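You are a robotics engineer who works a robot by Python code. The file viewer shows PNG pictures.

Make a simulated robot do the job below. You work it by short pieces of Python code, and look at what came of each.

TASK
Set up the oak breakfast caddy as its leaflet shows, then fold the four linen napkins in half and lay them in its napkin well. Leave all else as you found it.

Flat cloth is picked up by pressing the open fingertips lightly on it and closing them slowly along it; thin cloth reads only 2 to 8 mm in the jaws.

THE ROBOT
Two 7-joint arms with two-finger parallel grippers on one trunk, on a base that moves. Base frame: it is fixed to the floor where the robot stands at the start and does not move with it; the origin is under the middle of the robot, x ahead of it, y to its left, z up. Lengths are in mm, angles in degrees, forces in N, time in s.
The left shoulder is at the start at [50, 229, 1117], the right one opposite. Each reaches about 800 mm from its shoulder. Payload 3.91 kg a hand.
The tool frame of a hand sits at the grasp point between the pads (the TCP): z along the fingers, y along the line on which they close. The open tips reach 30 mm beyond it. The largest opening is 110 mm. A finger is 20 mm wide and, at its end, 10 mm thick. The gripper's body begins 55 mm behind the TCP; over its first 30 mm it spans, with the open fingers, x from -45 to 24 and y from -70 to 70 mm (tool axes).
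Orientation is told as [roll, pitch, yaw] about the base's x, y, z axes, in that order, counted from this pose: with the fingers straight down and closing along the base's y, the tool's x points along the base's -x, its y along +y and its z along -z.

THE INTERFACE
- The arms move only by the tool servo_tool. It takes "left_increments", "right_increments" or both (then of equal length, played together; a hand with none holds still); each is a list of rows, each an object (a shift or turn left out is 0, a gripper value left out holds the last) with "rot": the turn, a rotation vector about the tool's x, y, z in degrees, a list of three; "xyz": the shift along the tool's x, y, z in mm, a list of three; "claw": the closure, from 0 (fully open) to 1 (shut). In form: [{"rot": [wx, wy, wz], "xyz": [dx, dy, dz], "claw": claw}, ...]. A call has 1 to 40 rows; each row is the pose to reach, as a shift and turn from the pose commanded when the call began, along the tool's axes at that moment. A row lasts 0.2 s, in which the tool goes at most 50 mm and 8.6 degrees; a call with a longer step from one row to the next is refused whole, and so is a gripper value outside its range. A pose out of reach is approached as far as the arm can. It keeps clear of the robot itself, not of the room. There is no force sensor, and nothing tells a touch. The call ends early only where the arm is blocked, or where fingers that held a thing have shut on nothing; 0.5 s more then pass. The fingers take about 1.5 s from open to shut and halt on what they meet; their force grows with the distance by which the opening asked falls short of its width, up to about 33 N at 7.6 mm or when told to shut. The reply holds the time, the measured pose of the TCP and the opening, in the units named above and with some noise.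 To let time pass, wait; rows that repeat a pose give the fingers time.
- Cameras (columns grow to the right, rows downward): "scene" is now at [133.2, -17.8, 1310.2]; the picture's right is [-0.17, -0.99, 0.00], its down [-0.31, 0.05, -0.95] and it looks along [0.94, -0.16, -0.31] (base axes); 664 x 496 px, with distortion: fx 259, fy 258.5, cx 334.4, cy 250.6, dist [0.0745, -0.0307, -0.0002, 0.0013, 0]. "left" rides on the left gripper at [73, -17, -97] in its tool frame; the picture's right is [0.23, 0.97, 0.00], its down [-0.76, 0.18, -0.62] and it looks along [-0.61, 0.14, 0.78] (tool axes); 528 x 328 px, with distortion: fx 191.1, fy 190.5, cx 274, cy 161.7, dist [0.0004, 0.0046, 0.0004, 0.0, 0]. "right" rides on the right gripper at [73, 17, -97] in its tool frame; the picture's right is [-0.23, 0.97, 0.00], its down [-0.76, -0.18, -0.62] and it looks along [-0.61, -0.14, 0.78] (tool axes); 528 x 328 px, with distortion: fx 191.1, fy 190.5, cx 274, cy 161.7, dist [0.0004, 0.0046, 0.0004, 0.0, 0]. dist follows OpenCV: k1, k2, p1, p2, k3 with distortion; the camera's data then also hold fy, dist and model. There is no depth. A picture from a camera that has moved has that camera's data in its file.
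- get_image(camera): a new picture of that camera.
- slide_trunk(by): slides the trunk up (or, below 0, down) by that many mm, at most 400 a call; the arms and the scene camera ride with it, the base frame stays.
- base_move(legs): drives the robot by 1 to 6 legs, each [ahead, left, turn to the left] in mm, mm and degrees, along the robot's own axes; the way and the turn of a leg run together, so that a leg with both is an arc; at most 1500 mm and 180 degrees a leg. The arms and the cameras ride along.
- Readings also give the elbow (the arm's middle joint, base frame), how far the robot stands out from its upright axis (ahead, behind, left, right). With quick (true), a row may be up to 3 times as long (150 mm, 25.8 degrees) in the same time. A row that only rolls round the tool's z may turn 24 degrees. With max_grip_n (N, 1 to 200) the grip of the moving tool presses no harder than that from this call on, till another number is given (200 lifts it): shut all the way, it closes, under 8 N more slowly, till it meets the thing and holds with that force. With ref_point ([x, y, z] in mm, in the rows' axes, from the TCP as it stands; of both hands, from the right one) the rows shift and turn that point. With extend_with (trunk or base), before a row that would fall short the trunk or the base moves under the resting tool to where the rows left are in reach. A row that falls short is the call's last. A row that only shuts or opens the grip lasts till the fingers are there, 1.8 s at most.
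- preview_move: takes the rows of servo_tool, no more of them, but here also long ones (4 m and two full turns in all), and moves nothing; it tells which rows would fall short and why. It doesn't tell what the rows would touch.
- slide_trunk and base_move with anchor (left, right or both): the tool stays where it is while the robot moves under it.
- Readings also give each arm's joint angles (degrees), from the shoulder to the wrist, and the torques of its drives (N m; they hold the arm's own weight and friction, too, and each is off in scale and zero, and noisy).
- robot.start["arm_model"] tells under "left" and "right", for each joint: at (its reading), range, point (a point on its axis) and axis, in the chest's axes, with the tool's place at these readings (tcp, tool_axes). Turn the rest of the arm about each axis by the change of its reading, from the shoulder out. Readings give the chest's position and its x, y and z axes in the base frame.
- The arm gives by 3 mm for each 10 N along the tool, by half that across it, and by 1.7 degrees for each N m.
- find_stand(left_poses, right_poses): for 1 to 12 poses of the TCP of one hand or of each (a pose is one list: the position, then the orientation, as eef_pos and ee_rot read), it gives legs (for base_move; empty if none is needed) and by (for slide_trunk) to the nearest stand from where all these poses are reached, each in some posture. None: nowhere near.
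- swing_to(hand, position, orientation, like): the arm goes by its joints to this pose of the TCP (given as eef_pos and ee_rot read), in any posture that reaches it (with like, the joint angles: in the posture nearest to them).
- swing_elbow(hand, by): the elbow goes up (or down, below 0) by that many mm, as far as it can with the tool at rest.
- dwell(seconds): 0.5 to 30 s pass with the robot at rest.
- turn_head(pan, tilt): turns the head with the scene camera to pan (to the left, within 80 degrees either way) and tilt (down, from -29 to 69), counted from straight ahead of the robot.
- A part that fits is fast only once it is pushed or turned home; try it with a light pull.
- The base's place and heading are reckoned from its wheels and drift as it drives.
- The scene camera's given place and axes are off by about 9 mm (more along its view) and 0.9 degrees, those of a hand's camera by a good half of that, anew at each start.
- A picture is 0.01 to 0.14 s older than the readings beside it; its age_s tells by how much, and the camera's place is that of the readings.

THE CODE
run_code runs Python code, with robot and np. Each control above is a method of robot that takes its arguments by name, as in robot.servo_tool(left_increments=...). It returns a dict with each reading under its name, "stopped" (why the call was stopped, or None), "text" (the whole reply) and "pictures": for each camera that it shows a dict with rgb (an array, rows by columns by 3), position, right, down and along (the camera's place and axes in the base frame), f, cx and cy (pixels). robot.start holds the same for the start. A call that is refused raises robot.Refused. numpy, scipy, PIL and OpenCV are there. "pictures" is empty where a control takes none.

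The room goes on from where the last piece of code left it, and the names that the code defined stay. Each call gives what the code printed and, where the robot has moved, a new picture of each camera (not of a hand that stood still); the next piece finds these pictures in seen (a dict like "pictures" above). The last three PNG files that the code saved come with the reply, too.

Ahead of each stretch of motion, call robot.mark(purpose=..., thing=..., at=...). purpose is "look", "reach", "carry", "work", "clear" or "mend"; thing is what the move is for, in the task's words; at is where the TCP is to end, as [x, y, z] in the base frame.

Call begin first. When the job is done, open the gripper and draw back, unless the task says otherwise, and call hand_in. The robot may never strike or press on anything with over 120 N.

Request:
begin()

```text
The code runs in /workdir/runs/start0.
time: 0.0
left_eef_pos: [479.6, 57.4, 1049.3]
left_ee_rot: [-0.1, -0.6, 0.1]
left_gripper_width: 110.2
left_joint angles: [106.2, 20.6, -90.4, 85.0, -75.8, 96.2, -114.8]
left_joint torques: [13.76, 0.89, 5.68, -1.27, -0.07, -0.03, 0.11]
left_elbow: [335.1, 320.1, 1200.1]
right_eef_pos: [380.6, -292.9, 1052.5]
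right_ee_rot: [-0.1, -0.5, 0.5]
right_gripper_width: 110.2
right_joint angles: [-21.6, 128.2, 29.6, 115.9, 122.8, -77.3, 38.8]
right_joint torques: [8.24, 6.12, 2.88, -2.87, -0.06, 0.02, 0.04]
right_elbow: [140.0, -466.2, 1297.1]
trunk travel left (down, up): [-337.0, 166.0]
robot x, y, heading: [-0.7, -0.4, 0.1]
stands out: [520.0, 300.0, 380.0, 540.0]
chest position: [0.1, -0.1, 1117.4]
chest axes: [[1.0, 0.0, 0.0], [0.0, 1.0, 0.0], [0.0, 0.0, 1.0]]
head pan, tilt: [-9.7, 18.3]
at 0 s; pictures: scene, right, left
```

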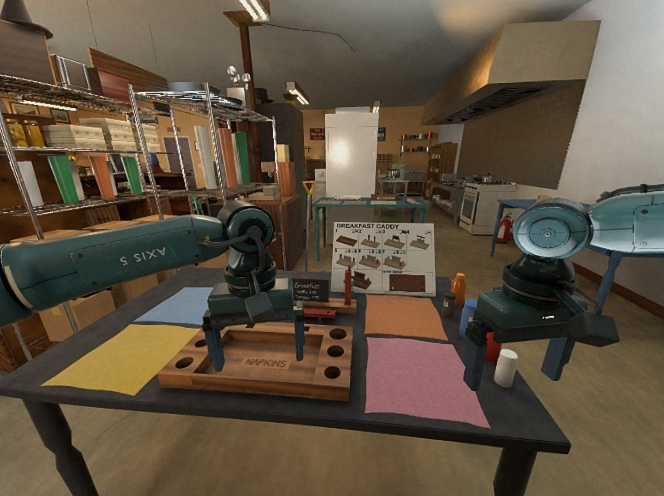

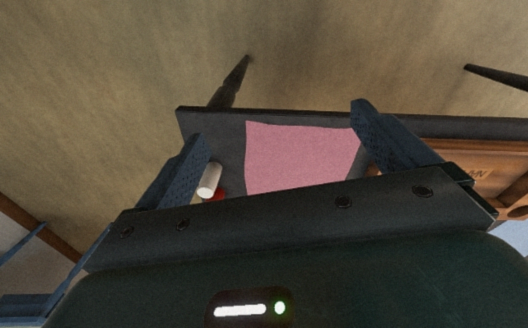

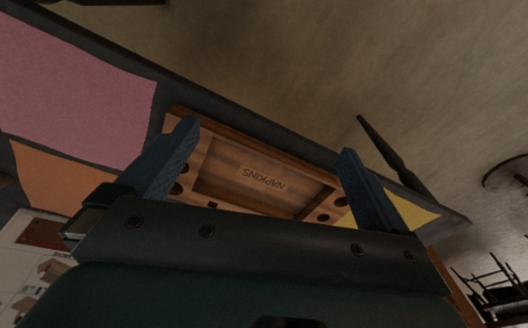

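```python
from PIL import Image
import cv2, json
print(robot.start.keys())
print({k:v for k,v in robot.start.items() if k not in ('pictures','text')})
p=robot.start['pictures']['scene']
print({k:v for k,v in p.items() if k!='rgb'})
im=Image.fromarray(p['rgb'])
im.crop((320,210,450,310)).resize((1300,1000),Image.LANCZOS).save('a.png')
im.crop((130,250,460,430)).resize((1320,720),Image.LANCZOS).save('b.png')
```

```text
dict_keys(['stopped', 'text', 'time', 'left_eef_pos', 'left_ee_rot', 'left_gripper_width', 'left_joint angles', 'left_joint torques', 'left_elbow', 'right_eef_pos', 'right_ee_rot', 'right_gripper_width', 'right_joint angles', 'right_joint torques', 'right_elbow', 'trunk travel left (down, up)', 'robot x, y, heading', 'stands out', 'chest position', 'chest axes', 'head pan, tilt', 'pictures', 'arm_model'])
{'stopped': None, 'time': 0.0, 'left_eef_pos': [479.6, 57.4, 1049.3], 'left_ee_rot': [-0.1, -0.6, 0.1], 'left_gripper_width': 110.2, 'left_joint angles': [106.2, 20.6, -90.4, 85.0, -75.8, 96.2, -114.8], 'left_joint torques': [13.76, 0.89, 5.68, -1.27, -0.07, -0.03, 0.11], 'left_elbow': [335.1, 320.1, 1200.1], 'right_eef_pos': [380.6, -292.9, 1052.5], 'right_ee_rot': [-0.1, -0.5, 0.5], 'right_gripper_width': 110.2, 'right_joint angles': [-21.6, 128.2, 29.6, 115.9, 122.8, -77.3, 38.8], 'right_joint torques': [8.24, 6.12, 2.88, -2.87, -0.06, 0.02, 0.04], 'right_elbow': [140.0, -466.2, 1297.1], 'trunk travel left (down, up)': [-337.0, 166.0], 'robot x, y, heading': [-0.7, -0.4, 0.1], 'stands out': [520.0, 300.0, 380.0, 540.0], 'chest position': [0.1, -0.1, 1117.4], 'chest axes': [[1.0, 0.0, 0.0], [0.0, 1.0, 0.0], [0.0, 0.0, 1.0]], 'head pan, tilt': [-9.7, 18.3], 'arm_model': {'left': {'at': [106.2, 20.64, -90.4, 85.01, -75.77, 96.22, -114.76], 'range': [[-66.0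, 170.0], [-23.0, 147.0], [-147.0, 147.0], [2.0, 144.0], [-164.0, 164.0], [-115.0, 115.0], [-172.0, 172.0]], 'point': [[50.0, 164.6, 0.0], [50.0, 229.0, 0.0], [133.6, 261.8, 24.3], [335.4, 319.6, 82.8], [392.8, 241.7, 98.8], [477.9, 57.7, 122.0], [478.4, 57.7, 67.0]], 'axis': [[0.0, -1.0, 0.0], [-0.2791, 0.0, 0.9603], [-0.8986, -0.3525, -0.2611], [0.2767, 0.0066, -0.9609], [-0.4173, 0.9016, -0.114], [0.9071, 0.4209, 0.0082], [-0.0098, 0.0017, 1.0]], 'slides': [False, False, False, False, False, False, False], 'tcp': [479.8, 57.4, -68.0], 'tool_axes': [[-0.9999, -0.0023, -0.0098], [-0.0022, 1.0, -0.0018], [0.0098, -0.0017, -1.0]]}, 'right': {'at': [-21.64, 128.24, 29.57, 115.86, 122.84, -77.28, 38.84], 'range': [[-66.0, 170.0], [-23.0, 147.0], [-147.0, 147.0], [2.0, 144.0], [-164.0, 164.0], [-115.0, 115.0], [-172.0, 172.0]], 'point': [[50.0, -164.6, 0.0], [50.0, -229.0, 0.0], [71.2, -302.0, 53.5], [139.8, -466.4, 179.1], [224.8, -418.6, 169.1], [379.2, -292.6, 125.2], [379.6, -292.7, 70.2]], 'axis': [[0.0, -1.0, 0.0], [-0.9295, 0.0, 0.3688], [0.2283, -0.7854, 0.5753], [-0.2067, 0.5383, 0.817], [0.7565, 0.6174, -0.2154], [0.6334, -0.7738, 0.0064], [0.0079, -0.0018, -1.0]], 'slides': [False, False, False, False, False, False, False], 'tcp': [380.7, -293.0, -64.8], 'tool_axes': [[-0.9999, -0.0081, -0.0079], [-0.0081, 1.0, -0.0019], [0.0079, -0.0018, -1.0]]}}}
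{'position': array([ 133.2,  -17.8, 1310.2]), 'right': array([-0.169 , -0.9856,  0.    ]), 'down': array([-0.3098,  0.0531, -0.9493]), 'along': array([ 0.9357, -0.1604, -0.3143]), 'f': 259.0, 'cx': 334.4, 'cy': 250.6, 'fy': 258.5, 'dist': array([ 0.0745, -0.0307, -0.0002,  0.0013,  0.    ]), 'model': 'radial', 'age_s': 0.032}
at 0 s; pictures: a.png, b.png
```

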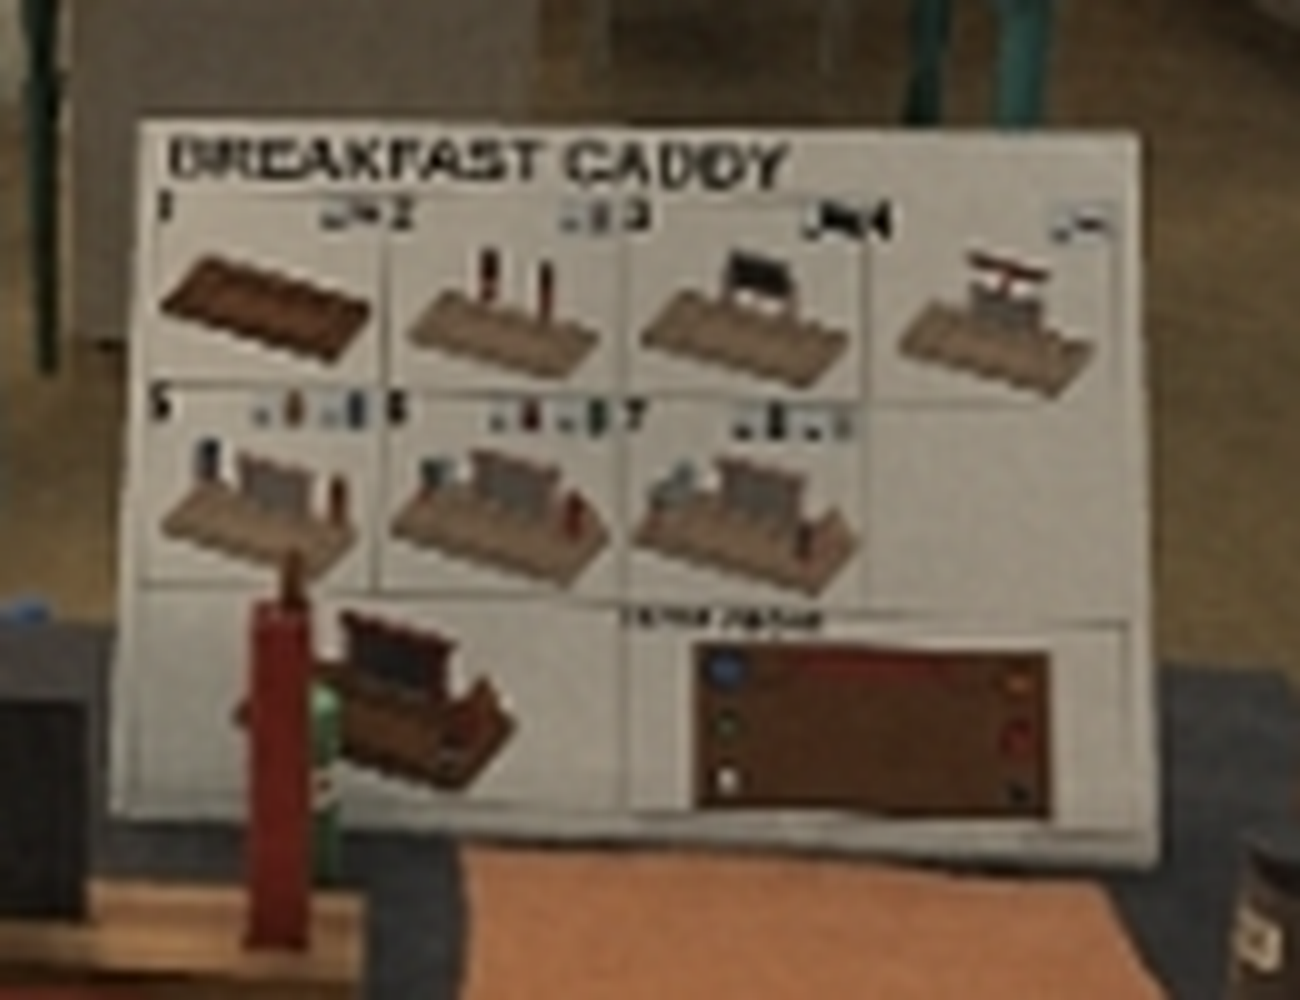

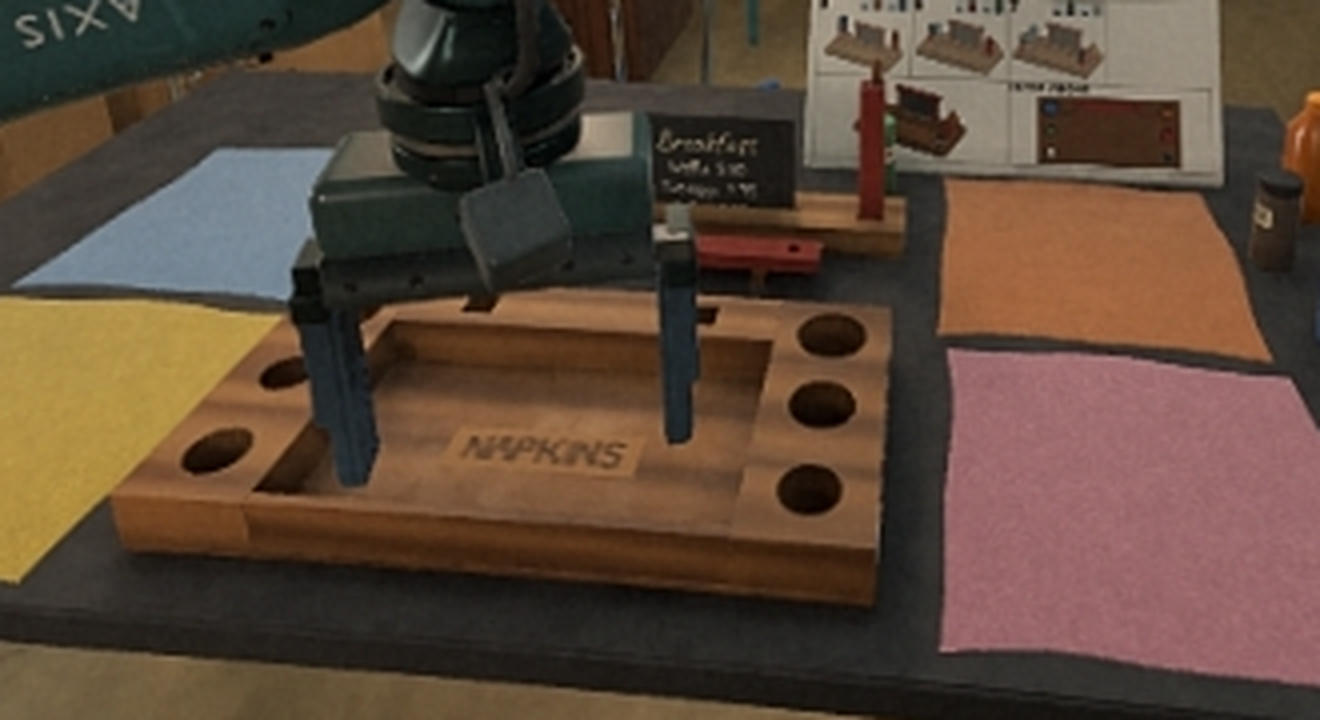

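```python
from scipy.spatial.transform import Rotation as R
def K(p): return np.array([[p['f'],0,p['cx']],[0,p.get('fy',p['f']),p['cy']],[0,0,1.]])
def Rc(p):
    M=np.array([p['right'],p['down'],p['along']]).T
    u,s,vt=np.linalg.svd(M); return u@vt
def ray(p,uv):
    x=cv2.undistortPointsIter(np.array([[uv]],float),K(p),np.array(p['dist'],float),None,None,(3,50,1e-9))[0,0]
    d=Rc(p)@np.array([x[0],x[1],1.]); return np.array(p['position'],float), d/np.linalg.norm(d)
def onz(p,uv,z):
    o,d=ray(p,uv); return o+d*(z-o[2])/d[2]
def proj(p,X):
    X=np.atleast_2d(np.array(X,float)); c=(X-p['position'])@Rc(p)
    uv,_=cv2.projectPoints(c,np.zeros(3),np.zeros(3),K(p),np.array(p['dist'],float)); return uv[:,0,:]
def tri(*obs):
    A=np.zeros((3,3));b=np.zeros(3);rs=[]
    for p,uv in obs:
        o,d=ray(p,uv);M=np.eye(3)-np.outer(d,d);A+=M;b+=M@o;rs.append((o,M))
    X=np.linalg.solve(A,b); return X.round(1),[round(float(np.linalg.norm(M@(X-o))),1) for o,M in rs]
def avg(cam,n=8):
    ps=[]
    for i in range(n):
        r=robot.get_image(camera=cam); ps.append(r['pictures'][cam])
    p=dict(ps[-1]); p['rgb']=np.mean([q['rgb'].astype(float) for q in ps],0).round().astype(np.uint8)
    for k in('position','right','down','along'): p[k]=np.mean([q[k] for q in ps],0)
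    return p
from PIL import ImageDraw
def crop(p,box,s,fn,grid=10,gain=1.0,gamma=1.0,pts=None):
    a=np.clip(255*(p['rgb']/255.*gain)**gamma,0,255).astype(np.uint8)
    im=Image.fromarray(a).crop(box).resize((int((box[2]-box[0])*s),int((box[3]-box[1])*s)),Image.BICUBIC)
    d=ImageDraw.Draw(im)
    if grid:
        for x in range((box[0]//grid+1)*grid,box[2],grid):
            X=(x+.5-box[0])*s; d.line([X,0,X,8],fill=(255,255,0)); d.text((X-8,9),str(x),fill=(255,255,0))
        for y in range((box[1]//grid+1)*grid,box[3],grid):
            Y=(y+.5-box[1])*s; d.line([0,Y,8,Y],fill=(255,255,0)); d.text((10,Y-5),str(y),fill=(255,255,0))
    if pts is not None:
        for u,v in pts:
            X=(u+.5-box[0])*s;Y=(v+.5-box[1])*s; d.ellipse([X-2,Y-2,X+2,Y+2],fill=(0,255,0))
    im.save(fn)
S0=avg('scene');L0=avg('left');R0=avg('right')
print(tri((S0,(365.5,412)),(R0,(364,131)),(L0,(157,82))))
print(tri((S0,(490,428)),(R0,(246,121))))
print(tri((S0,(569,452)),(R0,(175,109))))
crop(S0,(320,210,450,310),10,'a.png',gamma=.8)
crop(S0,(400,250,600,460),5,'b.png',gamma=.7)
print(robot.get_image(camera='scene')['time'])
```

```text
(array([ 546.4, -143.5,  802.5]), [12.2, 6.2, 8.9])
(array([ 444.6, -357.3,  849.5]), [0.9, 0.9])
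(array([ 408.7, -490.9,  811.1]), [2.9, 2.9])
Traceback (most recent call last):
  File "code2", line 47, in <module>
    print(robot.get_image(camera='scene')['time'])
          ~~~~~~~~~~~~~~~~~~~~~~~~~~~~~~~^^^^^^^^
KeyError: 'time'
at 0 s; pictures: a.png, b.png
```

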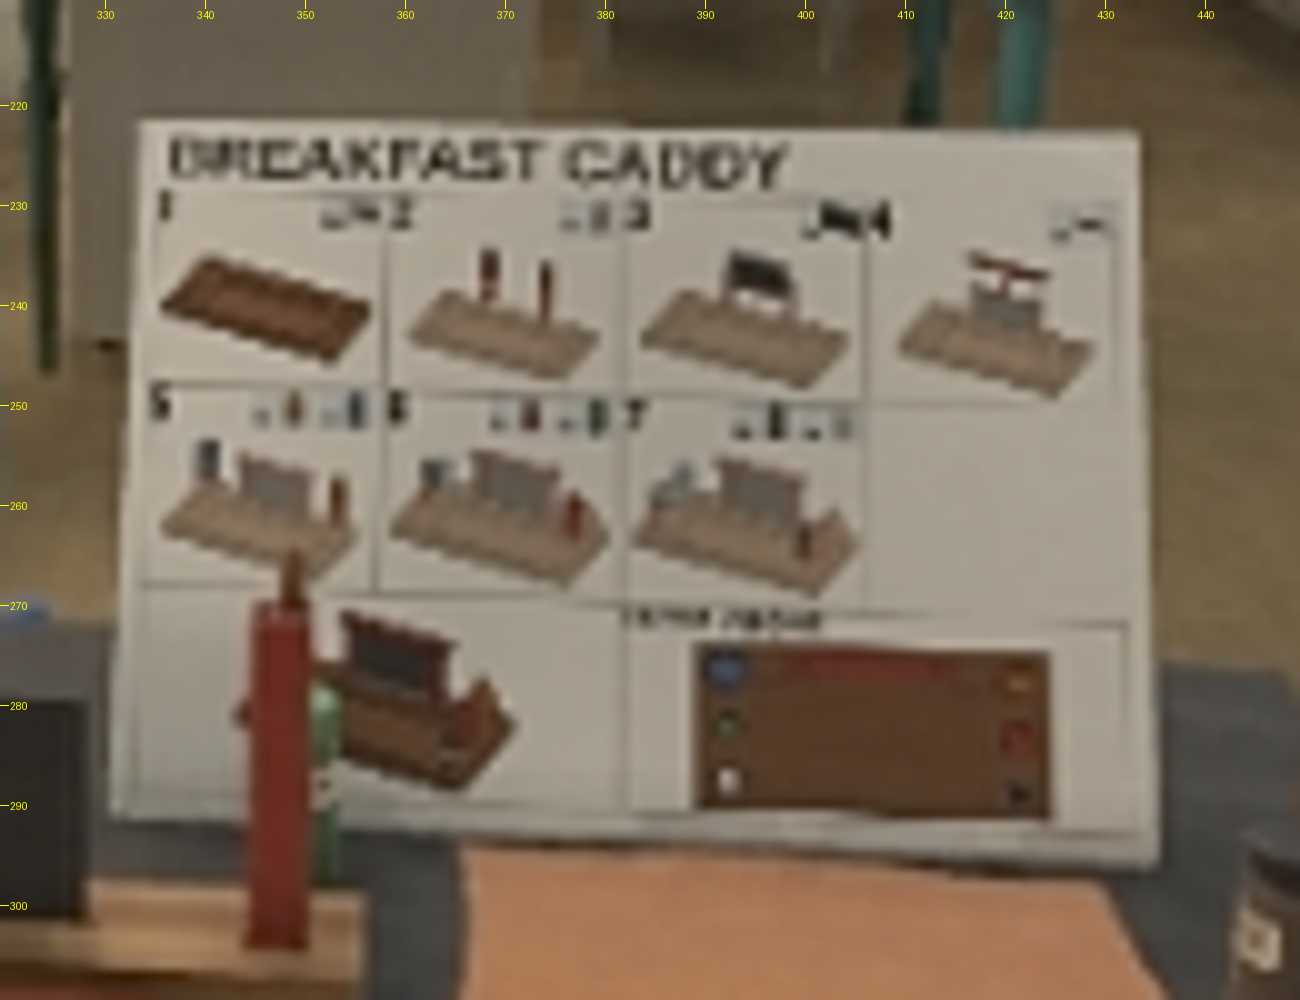

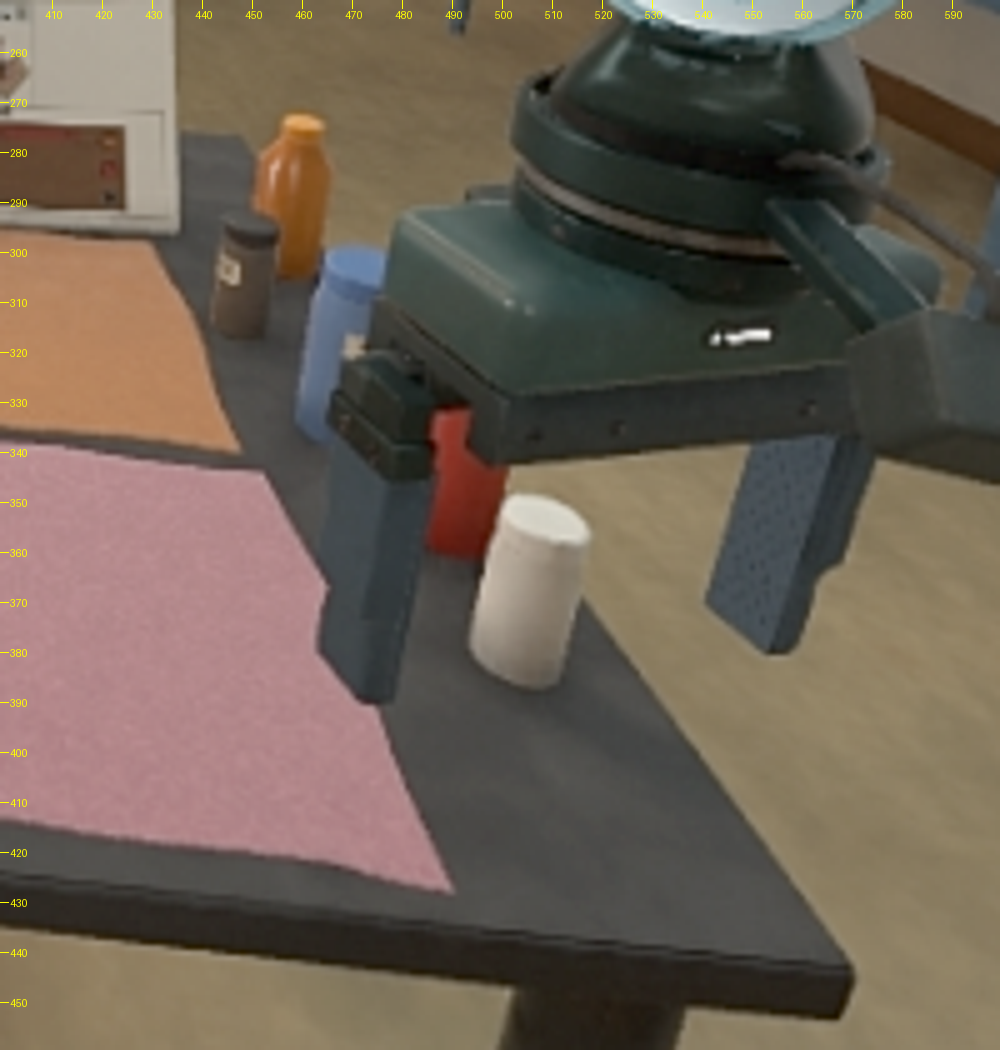

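```python
crop(R0,(150,70,410,230),5,'a.png',gamma=.7)
crop(L0,(0,50,300,328),4,'b.png',gamma=.55)
crop(L0,(240,90,500,260),5,'c.png',gamma=.55)
```

```text
at 0 s; pictures: a.png, b.png, c.png
```

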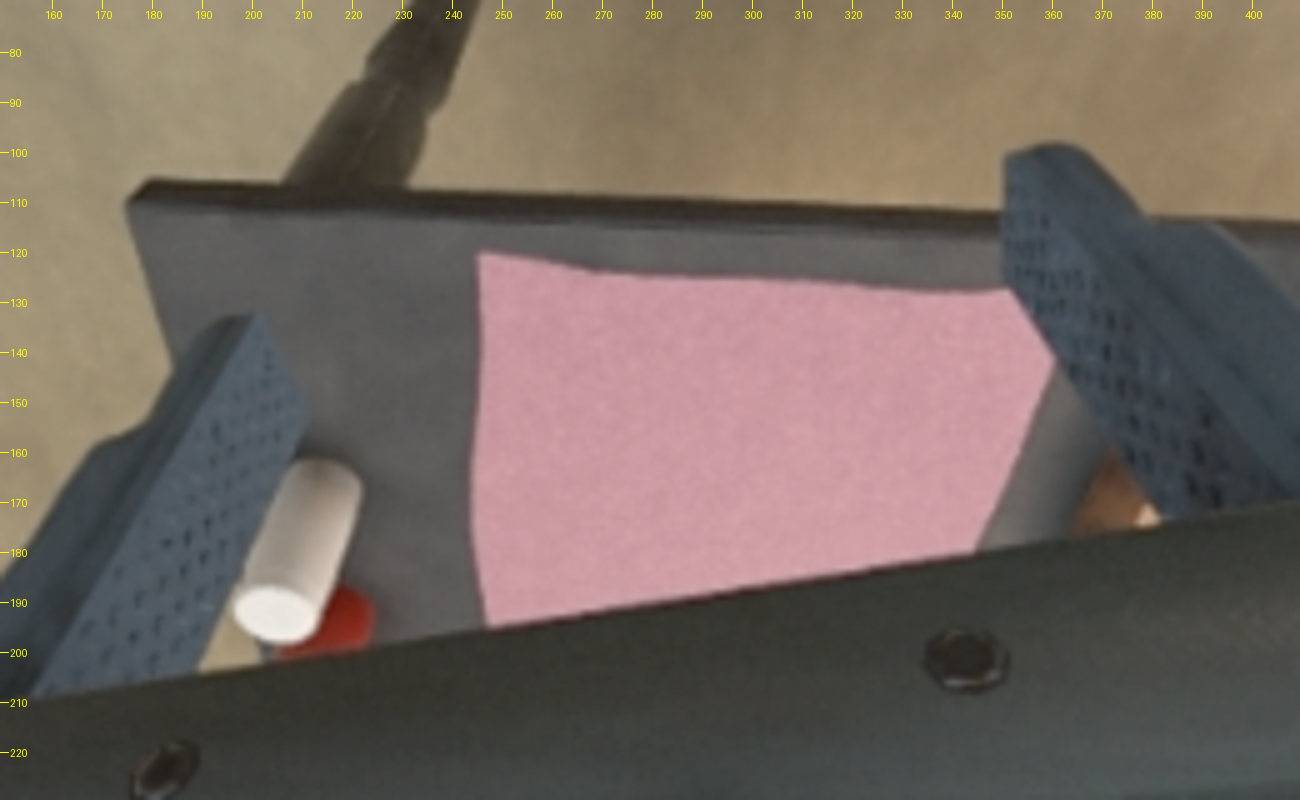

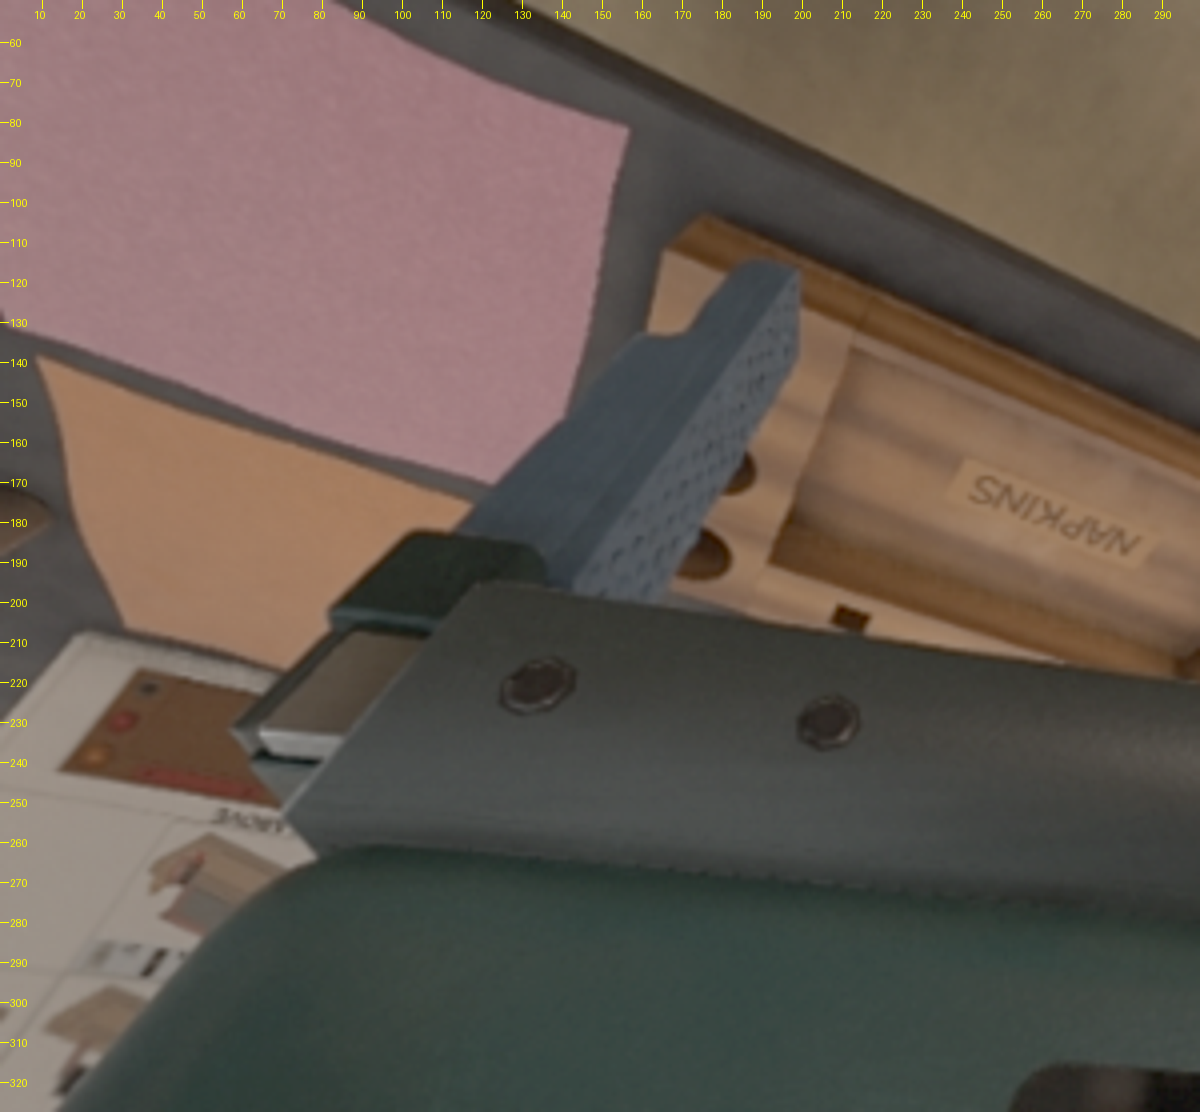

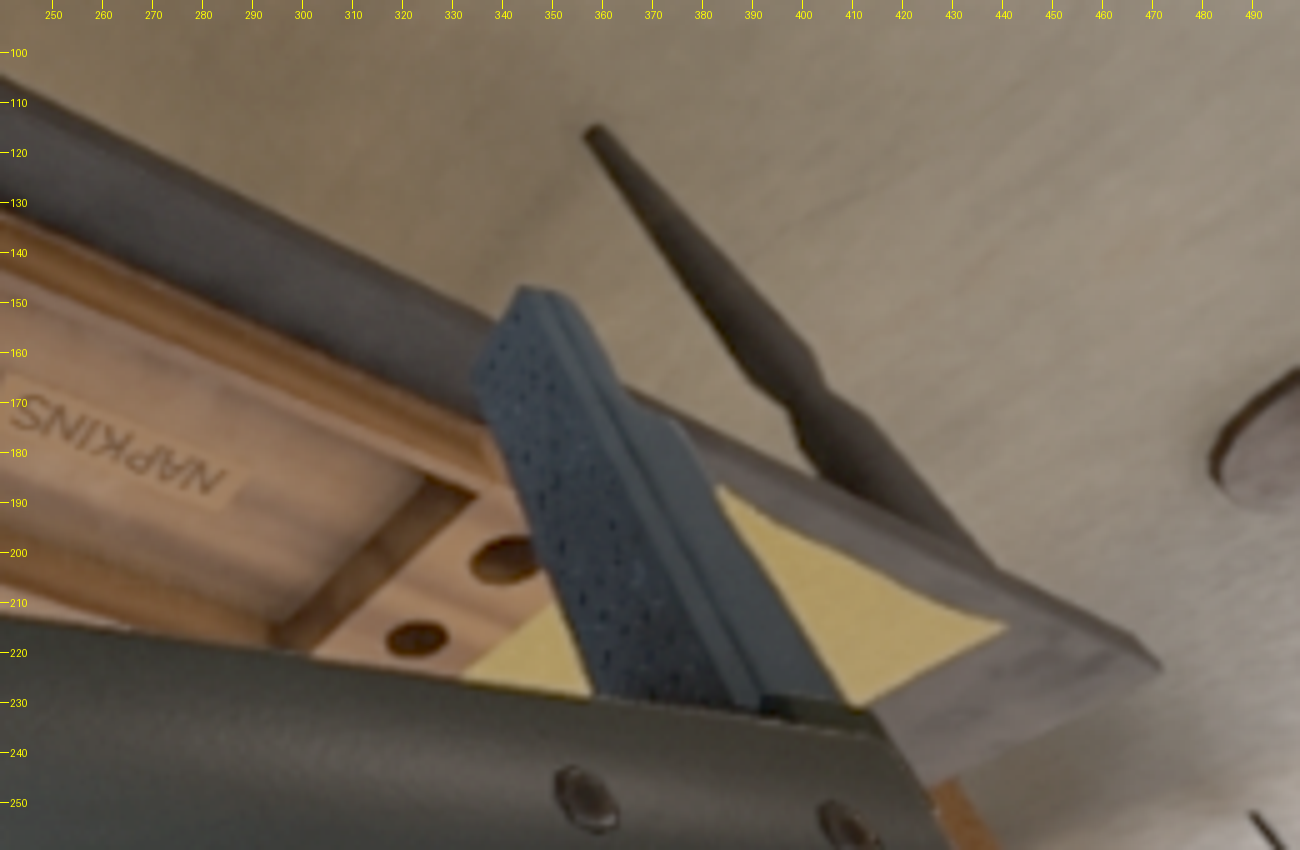

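```python
print('pink near-left',tri((S0,(365,412.5)),(L0,(157,81))))
print('pink near-right',tri((S0,(490.3,428)),(R0,(245,120))))
print('table near-right',tri((S0,(570,443)),(R0,(174.7,110.5))))
print('orange near-right',tri((S0,(447.5,340)),(L0,(8.7,138))))
print('orange far-right',tri((S0,(429.5,298)),(L0,(30.5,206))))
print('yellow near-left',tri((S0,(41,386)),(L0,(441,215))))
print('caddy near-right top',tri((S0,(349,386.5)),(L0,(165.5,111.5))))
print('well far right',tri((S0,(323.5,335)),(L0,(191.5,190))))
print('well near left',tri((S0,(192.5,372.5)),(L0,(335,188.5))))
print('socket right',tri((S0,(306,328.7)),(L0,(212,204))))
def topview(p,z,fn,xr=(350,1350),yr=(-650,750),s=1.0,gamma=.75,g=100):
    xs=np.arange(xr[1],xr[0],-1/s);ys=np.arange(yr[1],yr[0],-1/s)
    X,Y=np.meshgrid(xs,ys,indexing='ij');P=np.stack([X,Y,np.full_like(X,z)],-1).reshape(-1,3)
    uv=proj(p,P).reshape(len(xs),len(ys),2).astype(np.float32)
    c=(P-p['position'])@Rc(p); bad=((c[:,2]<=1)|(np.hypot(c[:,0],c[:,1])>1.75*c[:,2])).reshape(len(xs),len(ys)); uv[bad]=-10
    a=cv2.remap(p['rgb'],uv[...,0],uv[...,1],cv2.INTER_CUBIC)
    a=(255*(a/255.)**gamma).astype(np.uint8)
    im=Image.fromarray(a);d=ImageDraw.Draw(im)
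    for x in range(int(np.ceil(xr[0]/g))*g,int(xr[1]),g):
        r=(xr[1]-x)*s; d.line([0,r,12,r],fill=(255,255,0)); d.text((14,r-5),str(x),fill=(255,255,0))
        for y in range(int(np.ceil(yr[0]/g))*g,int(yr[1]),g):
            c=(yr[1]-y)*s; d.line([c-3,r,c+3,r],fill=(0,255,255)); d.line([c,r-3,c,r+3],fill=(0,255,255))
    for y in range(int(np.ceil(yr[0]/g))*g,int(yr[1]),g):
        c=(yr[1]-y)*s; d.line([c,0,c,12],fill=(255,255,0)); d.text((c-10,14),str(y),fill=(255,255,0))
    if fn: im.save(fn)
    return a
topview(S0,830,'a.png');
```

```text
pink near-left (array([ 567.3, -158.5,  769.3]), [5.9, 5.9])
pink near-right (array([ 443.5, -358.1,  849.4]), [0.1, 0.1])
table near-right (array([ 397.2, -465.2,  855.1]), [3.2, 3.2])
orange near-right (array([ 773.9, -494.1,  772.9]), [0.1, 0.1])
orange far-right (array([1050.8, -586.5,  768.2]), [2.9, 2.9])
yellow near-left (array([699.8, 533.4, 852.4]), [6.3, 6.3])
caddy near-right top (array([ 606.6, -130.6,  807.5]), [5.2, 5.2])
well far right (array([ 891.6, -109. ,  748. ]), [1.9, 1.9])
well near left (array([633.5, 206. , 894.1]), [8.0, 8.0])
socket right (array([1009.7,  -55.3,  699.4]), [0.7, 0.7])
at 0 s; pictures: a.png
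```

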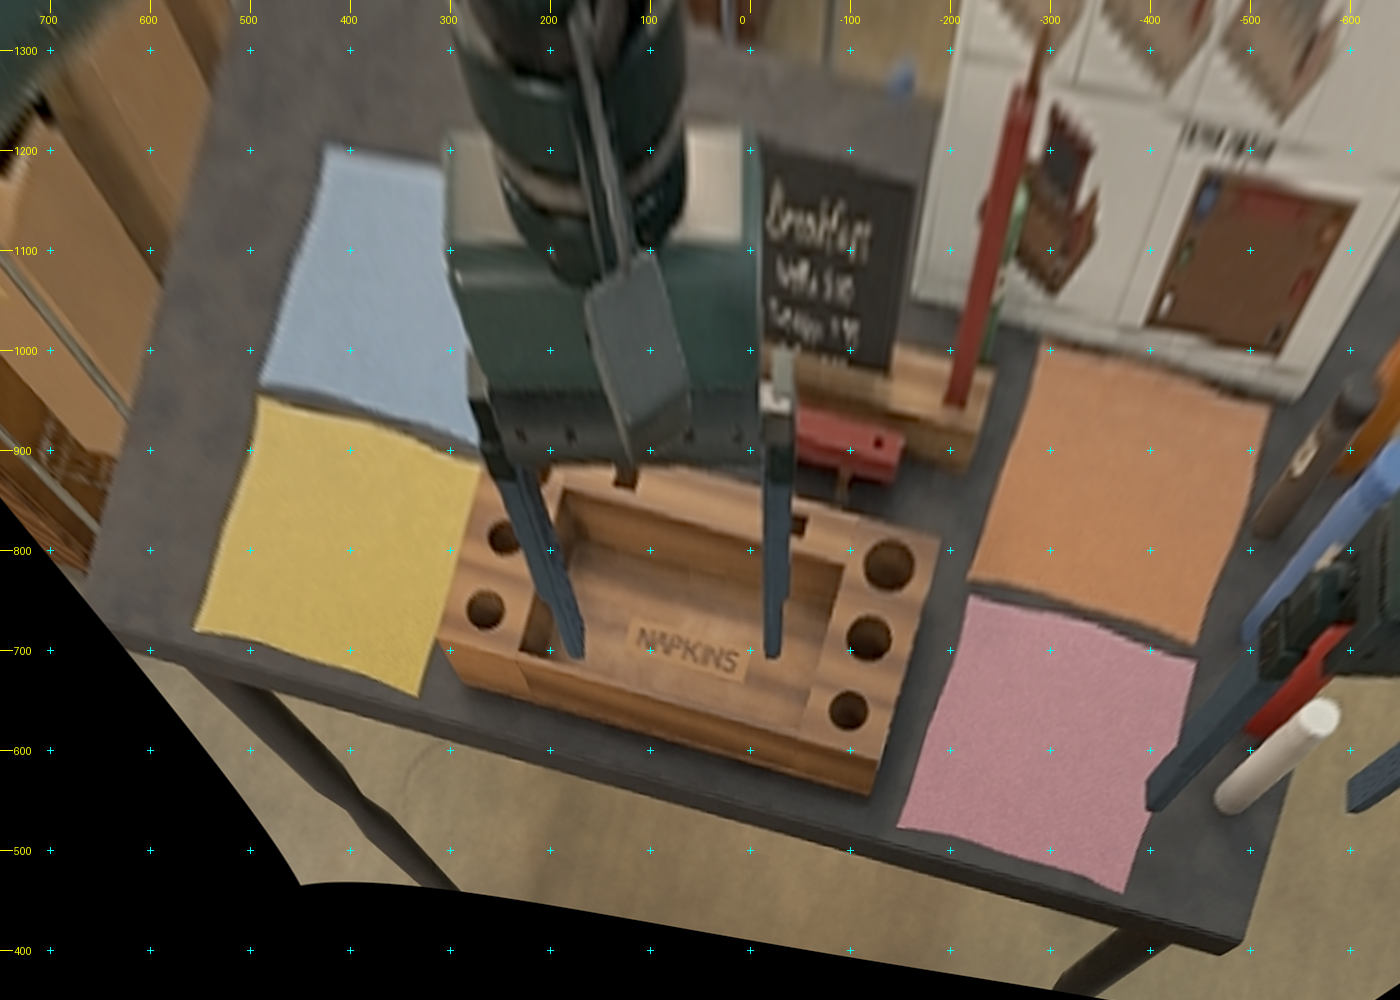

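```python
robot.mark(purpose="look",thing="table and breakfast caddy",at=[480,57,1049])
r=robot.turn_head(pan=-5,tilt=50)
print(r['text'])
S1=avg('scene')
crop(S1,(0,0,664,496),2,'a.png',grid=50,gamma=.7)
```

```text
time: 1.4
left_eef_pos: [479.6, 57.4, 1049.3]
left_ee_rot: [-0.1, -0.6, 0.1]
left_gripper_width: 110.2
left_joint angles: [106.2, 20.6, -90.4, 85.0, -75.8, 96.2, -114.8]
left_joint torques: [13.78, 1.07, 5.83, -1.2, -0.1, -0.01, 0.1]
left_elbow: [335.1, 320.1, 1200.1]
right_eef_pos: [380.6, -292.9, 1052.5]
right_ee_rot: [-0.1, -0.4, 0.5]
right_gripper_width: 110.2
right_joint angles: [-21.6, 128.2, 29.6, 115.9, 122.8, -77.3, 38.8]
right_joint torques: [8.69, 6.38, 2.96, -2.82, -0.06, -0.01, -0.01]
right_elbow: [140.0, -466.2, 1297.1]
trunk travel left (down, up): [-337.0, 166.0]
robot x, y, heading: [-0.7, -0.4, 0.1]
stands out: [520.0, 300.0, 380.0, 540.0]
chest position: [0.1, -0.1, 1117.4]
chest axes: [[1.0, 0.0, 0.0], [0.0, 1.0, 0.0], [0.0, 0.0, 1.0]]
head pan, tilt: [-5.0, 50.0]
at 1 s; pictures: scene, a.png
```

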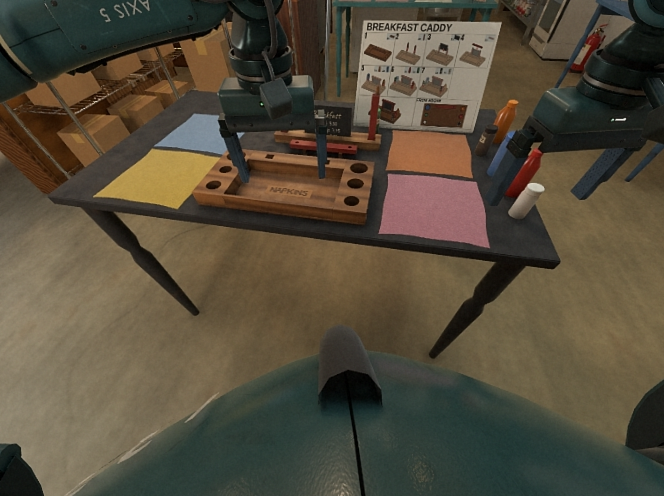

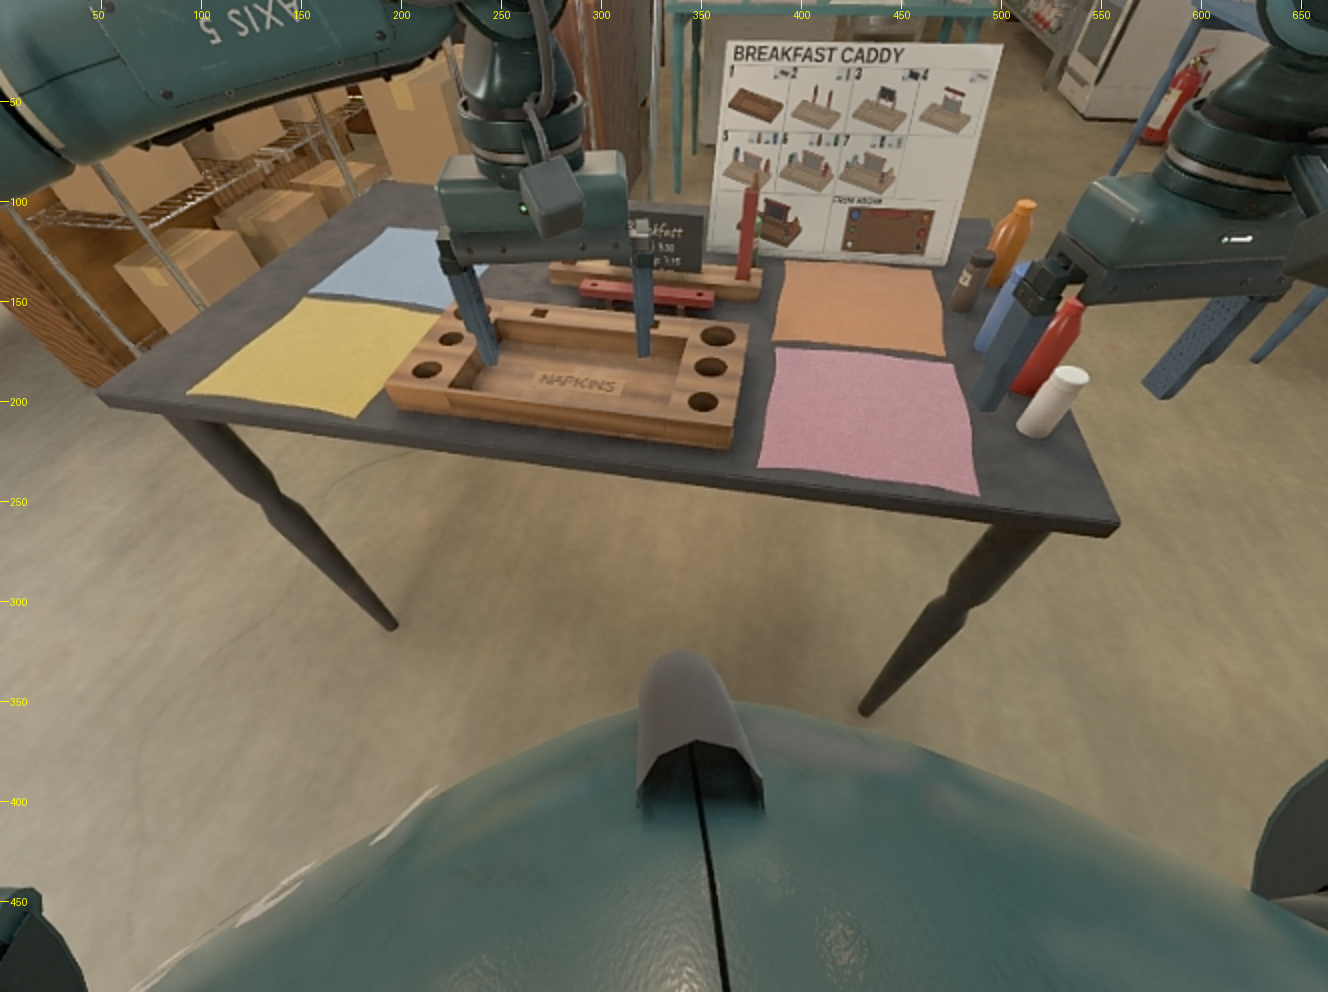

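```python
crop(S1,(345,15,510,140),8,'a.png',grid=0,gamma=.9)
crop(S1,(230,80,400,180),8,'b.png',gamma=.7)
f1=onz(S1,(196,313),0);f2=onz(S1,(432,356),0);print(f1,f2)
for z in (700,750,800,850):
    print(z,proj(S1,[[f1[0],f1[1],z],[f2[0],f2[1],z]]).round(1).tolist(), proj(S0,[[f1[0],f1[1],z],[f2[0],f2[1],z]]).round(1).tolist())
print(onz(R0,(248,56),0),onz(L0,(358,115.5),0))
print(tri((S1,(432,356)),(R0,(248,56))),tri((S1,(196,313)),(L0,(358,115.5))))
print(S1['position'])
```

```text
[806.3895433  651.68456498   0.        ] [ 486.42936901 -495.21566631    0.        ]
700 [[103.1, 209.9], [509.0, 266.2]] [[43.3, 403.4], [520.5, 451.1]]
750 [[91.4, 197.0], [519.6, 254.1]] [[36.7, 388.6], [525.4, 434.4]]
800 [[78.7, 182.7], [531.7, 240.4]] [[29.8, 373.1], [530.5, 416.8]]
850 [[64.7, 166.9], [545.5, 224.7]] [[22.7, 356.8], [535.8, 398.2]]
[ 475.01460197 -458.01782795    0.        ] [812.29559338 684.61272469   0.        ]
(array([ 450.5, -439.3,  136.7]), [5.4, 5.4]) (array([797.6, 653.1,  27.5]), [14.2, 14.2])
[ 114.2   -7.5 1256.1]
at 1 s; pictures: a.png, b.png
```

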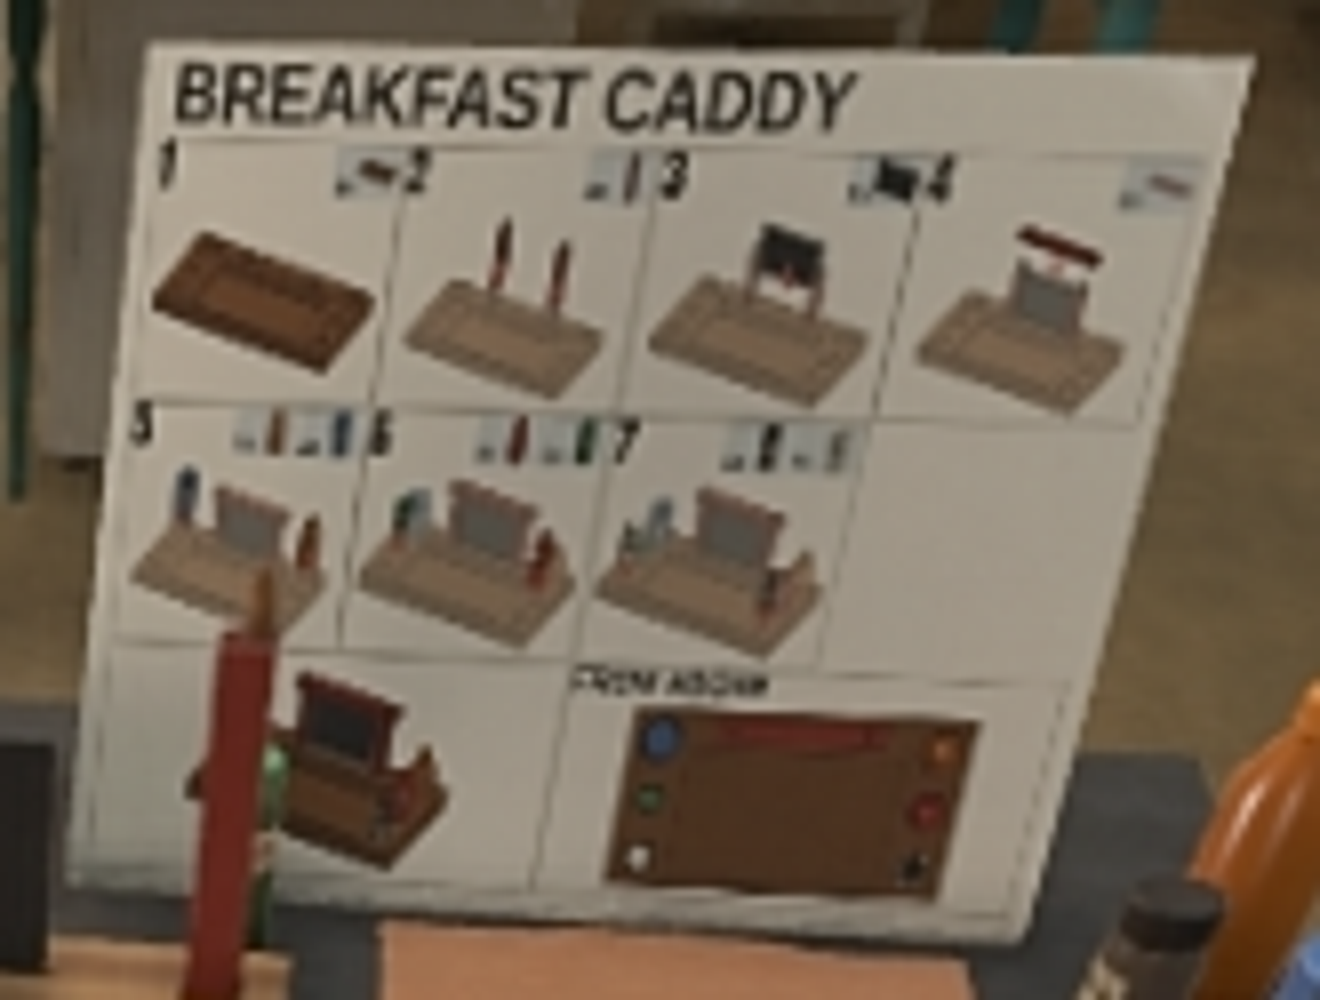

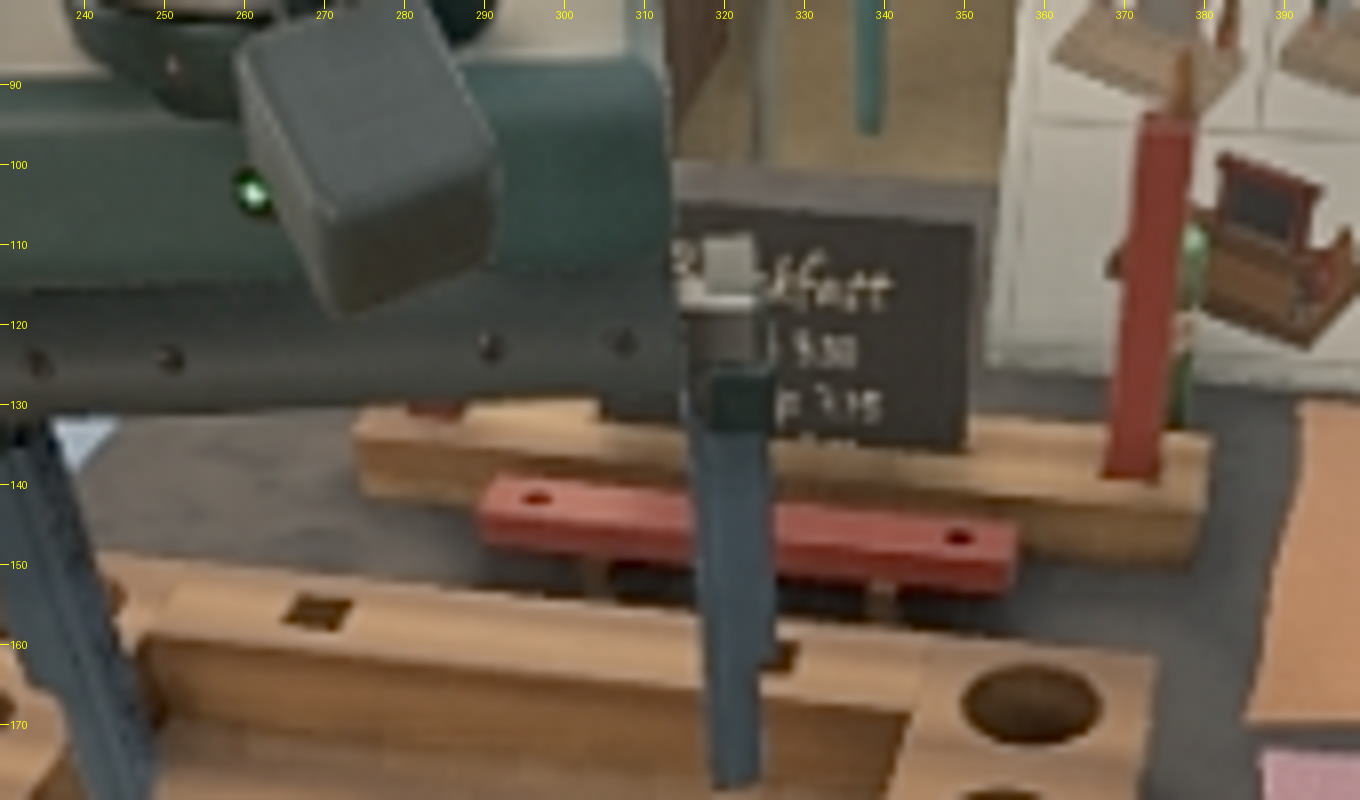

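```python
import time
AM=robot.start['arm_model']
R0m=np.diag([-1.,1,-1])
def rpy2R(rpy): return R.from_euler('xyz',rpy,degrees=True).as_matrix()@R0m
def R2rpy(M): return R.from_matrix(M@R0m).as_euler('xyz',degrees=True)
def fk(h,q,full=False):
    m=AM[h];Rr=np.eye(3);t=np.zeros(3);pts=[];axs=[]
    for i in range(7):
        a=np.array(m['axis'][i]);a=a/np.linalg.norm(a);p=np.array(m['point'][i])
        pts.append(Rr@p+t);axs.append(Rr@a)
        Q=R.from_rotvec(a*np.radians(q[i]-m['at'][i])).as_matrix()
        t=t+Rr@(p-Q@p);Rr=Rr@Q
    T=np.array(m['tool_axes']).T;u,s,vt=np.linalg.svd(T);T=u@vt
    P=Rr@np.array(m['tcp'])+t
    return (P,Rr@T,np.array(pts),np.array(axs)) if full else (P,Rr@T)
def ik(h,P,M,q0,it=60):
    q=np.array(q0,float);lo,hi=np.array(AM[h]['range']).T
    for k in range(it):
        p,m,pts,axs=fk(h,q,True)
        e=np.r_[P-p,200*R.from_matrix(M@m.T).as_rotvec()]
        if np.linalg.norm(e)<.3: break
        J=np.vstack([np.cross(axs,p-pts).T,200*axs.T])
        w=np.clip(np.minimum(q-lo,hi-q)/25,.05,1)
        Jw=J*w
        dq=np.degrees(w*(Jw.T@np.linalg.solve(Jw@Jw.T+100*np.eye(6),e)))
        dq*=min(1,10/np.abs(dq).max());q=np.clip(q+dq,lo+1,hi-1)
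    return q,np.linalg.norm(e)
for h in('left','right'):
    print(h,fk(h,np.zeros(7),True)[0],fk(h,np.zeros(7),True)[2].round(0))
for z in (770,790,810):
    a=onz(S1,(48.5,196.5),z);b=onz(S1,(560,260),z);print(z,a,b,np.linalg.norm(a-b),np.degrees(np.arctan2(*(a-b)[:2])))
    a0=onz(S0,(570,443),z);print('  ',a0)
crop(L0,(0,0,528,328),2,'a.png',grid=50,gamma=.5)
```

```text
left [  50.25347634  229.07185441 -800.10070519] [[  50.  165.    0.]
 [  50.  229.    0.]
 [  50.  229.  -93.]
 [  70.  229. -310.]
 [  50.  229. -406.]
 [  50.  229. -610.]
 [  50.  229. -665.]]
right [  50.08207751 -228.94755835 -800.04560489] [[  50. -165.    0.]
 [  50. -229.    0.]
 [  50. -229.  -93.]
 [  70. -229. -310.]
 [  50. -229. -406.]
 [  50. -229. -610.]
 [  50. -229. -665.]]
770 [790.87513911 745.23371345 770.        ] [ 447.2248497 -555.0156802  770.       ] 1344.8955376181025 14.804513530046778
   [ 443.81624411 -551.46476638  770.        ]
790 [763.03415416 714.26338992 790.        ] [ 433.52294269 -532.48880588  790.        ] 1289.5614278621633 14.804513530046778
   [ 432.31619805 -531.70672246  790.        ]
810 [735.19316922 683.29306639 810.        ] [ 419.82103569 -509.96193157  810.        ] 1234.2273181062242 14.804513530046778
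   [ 420.81615199 -511.94867853  810.        ]
at 1 s; pictures: a.png
```

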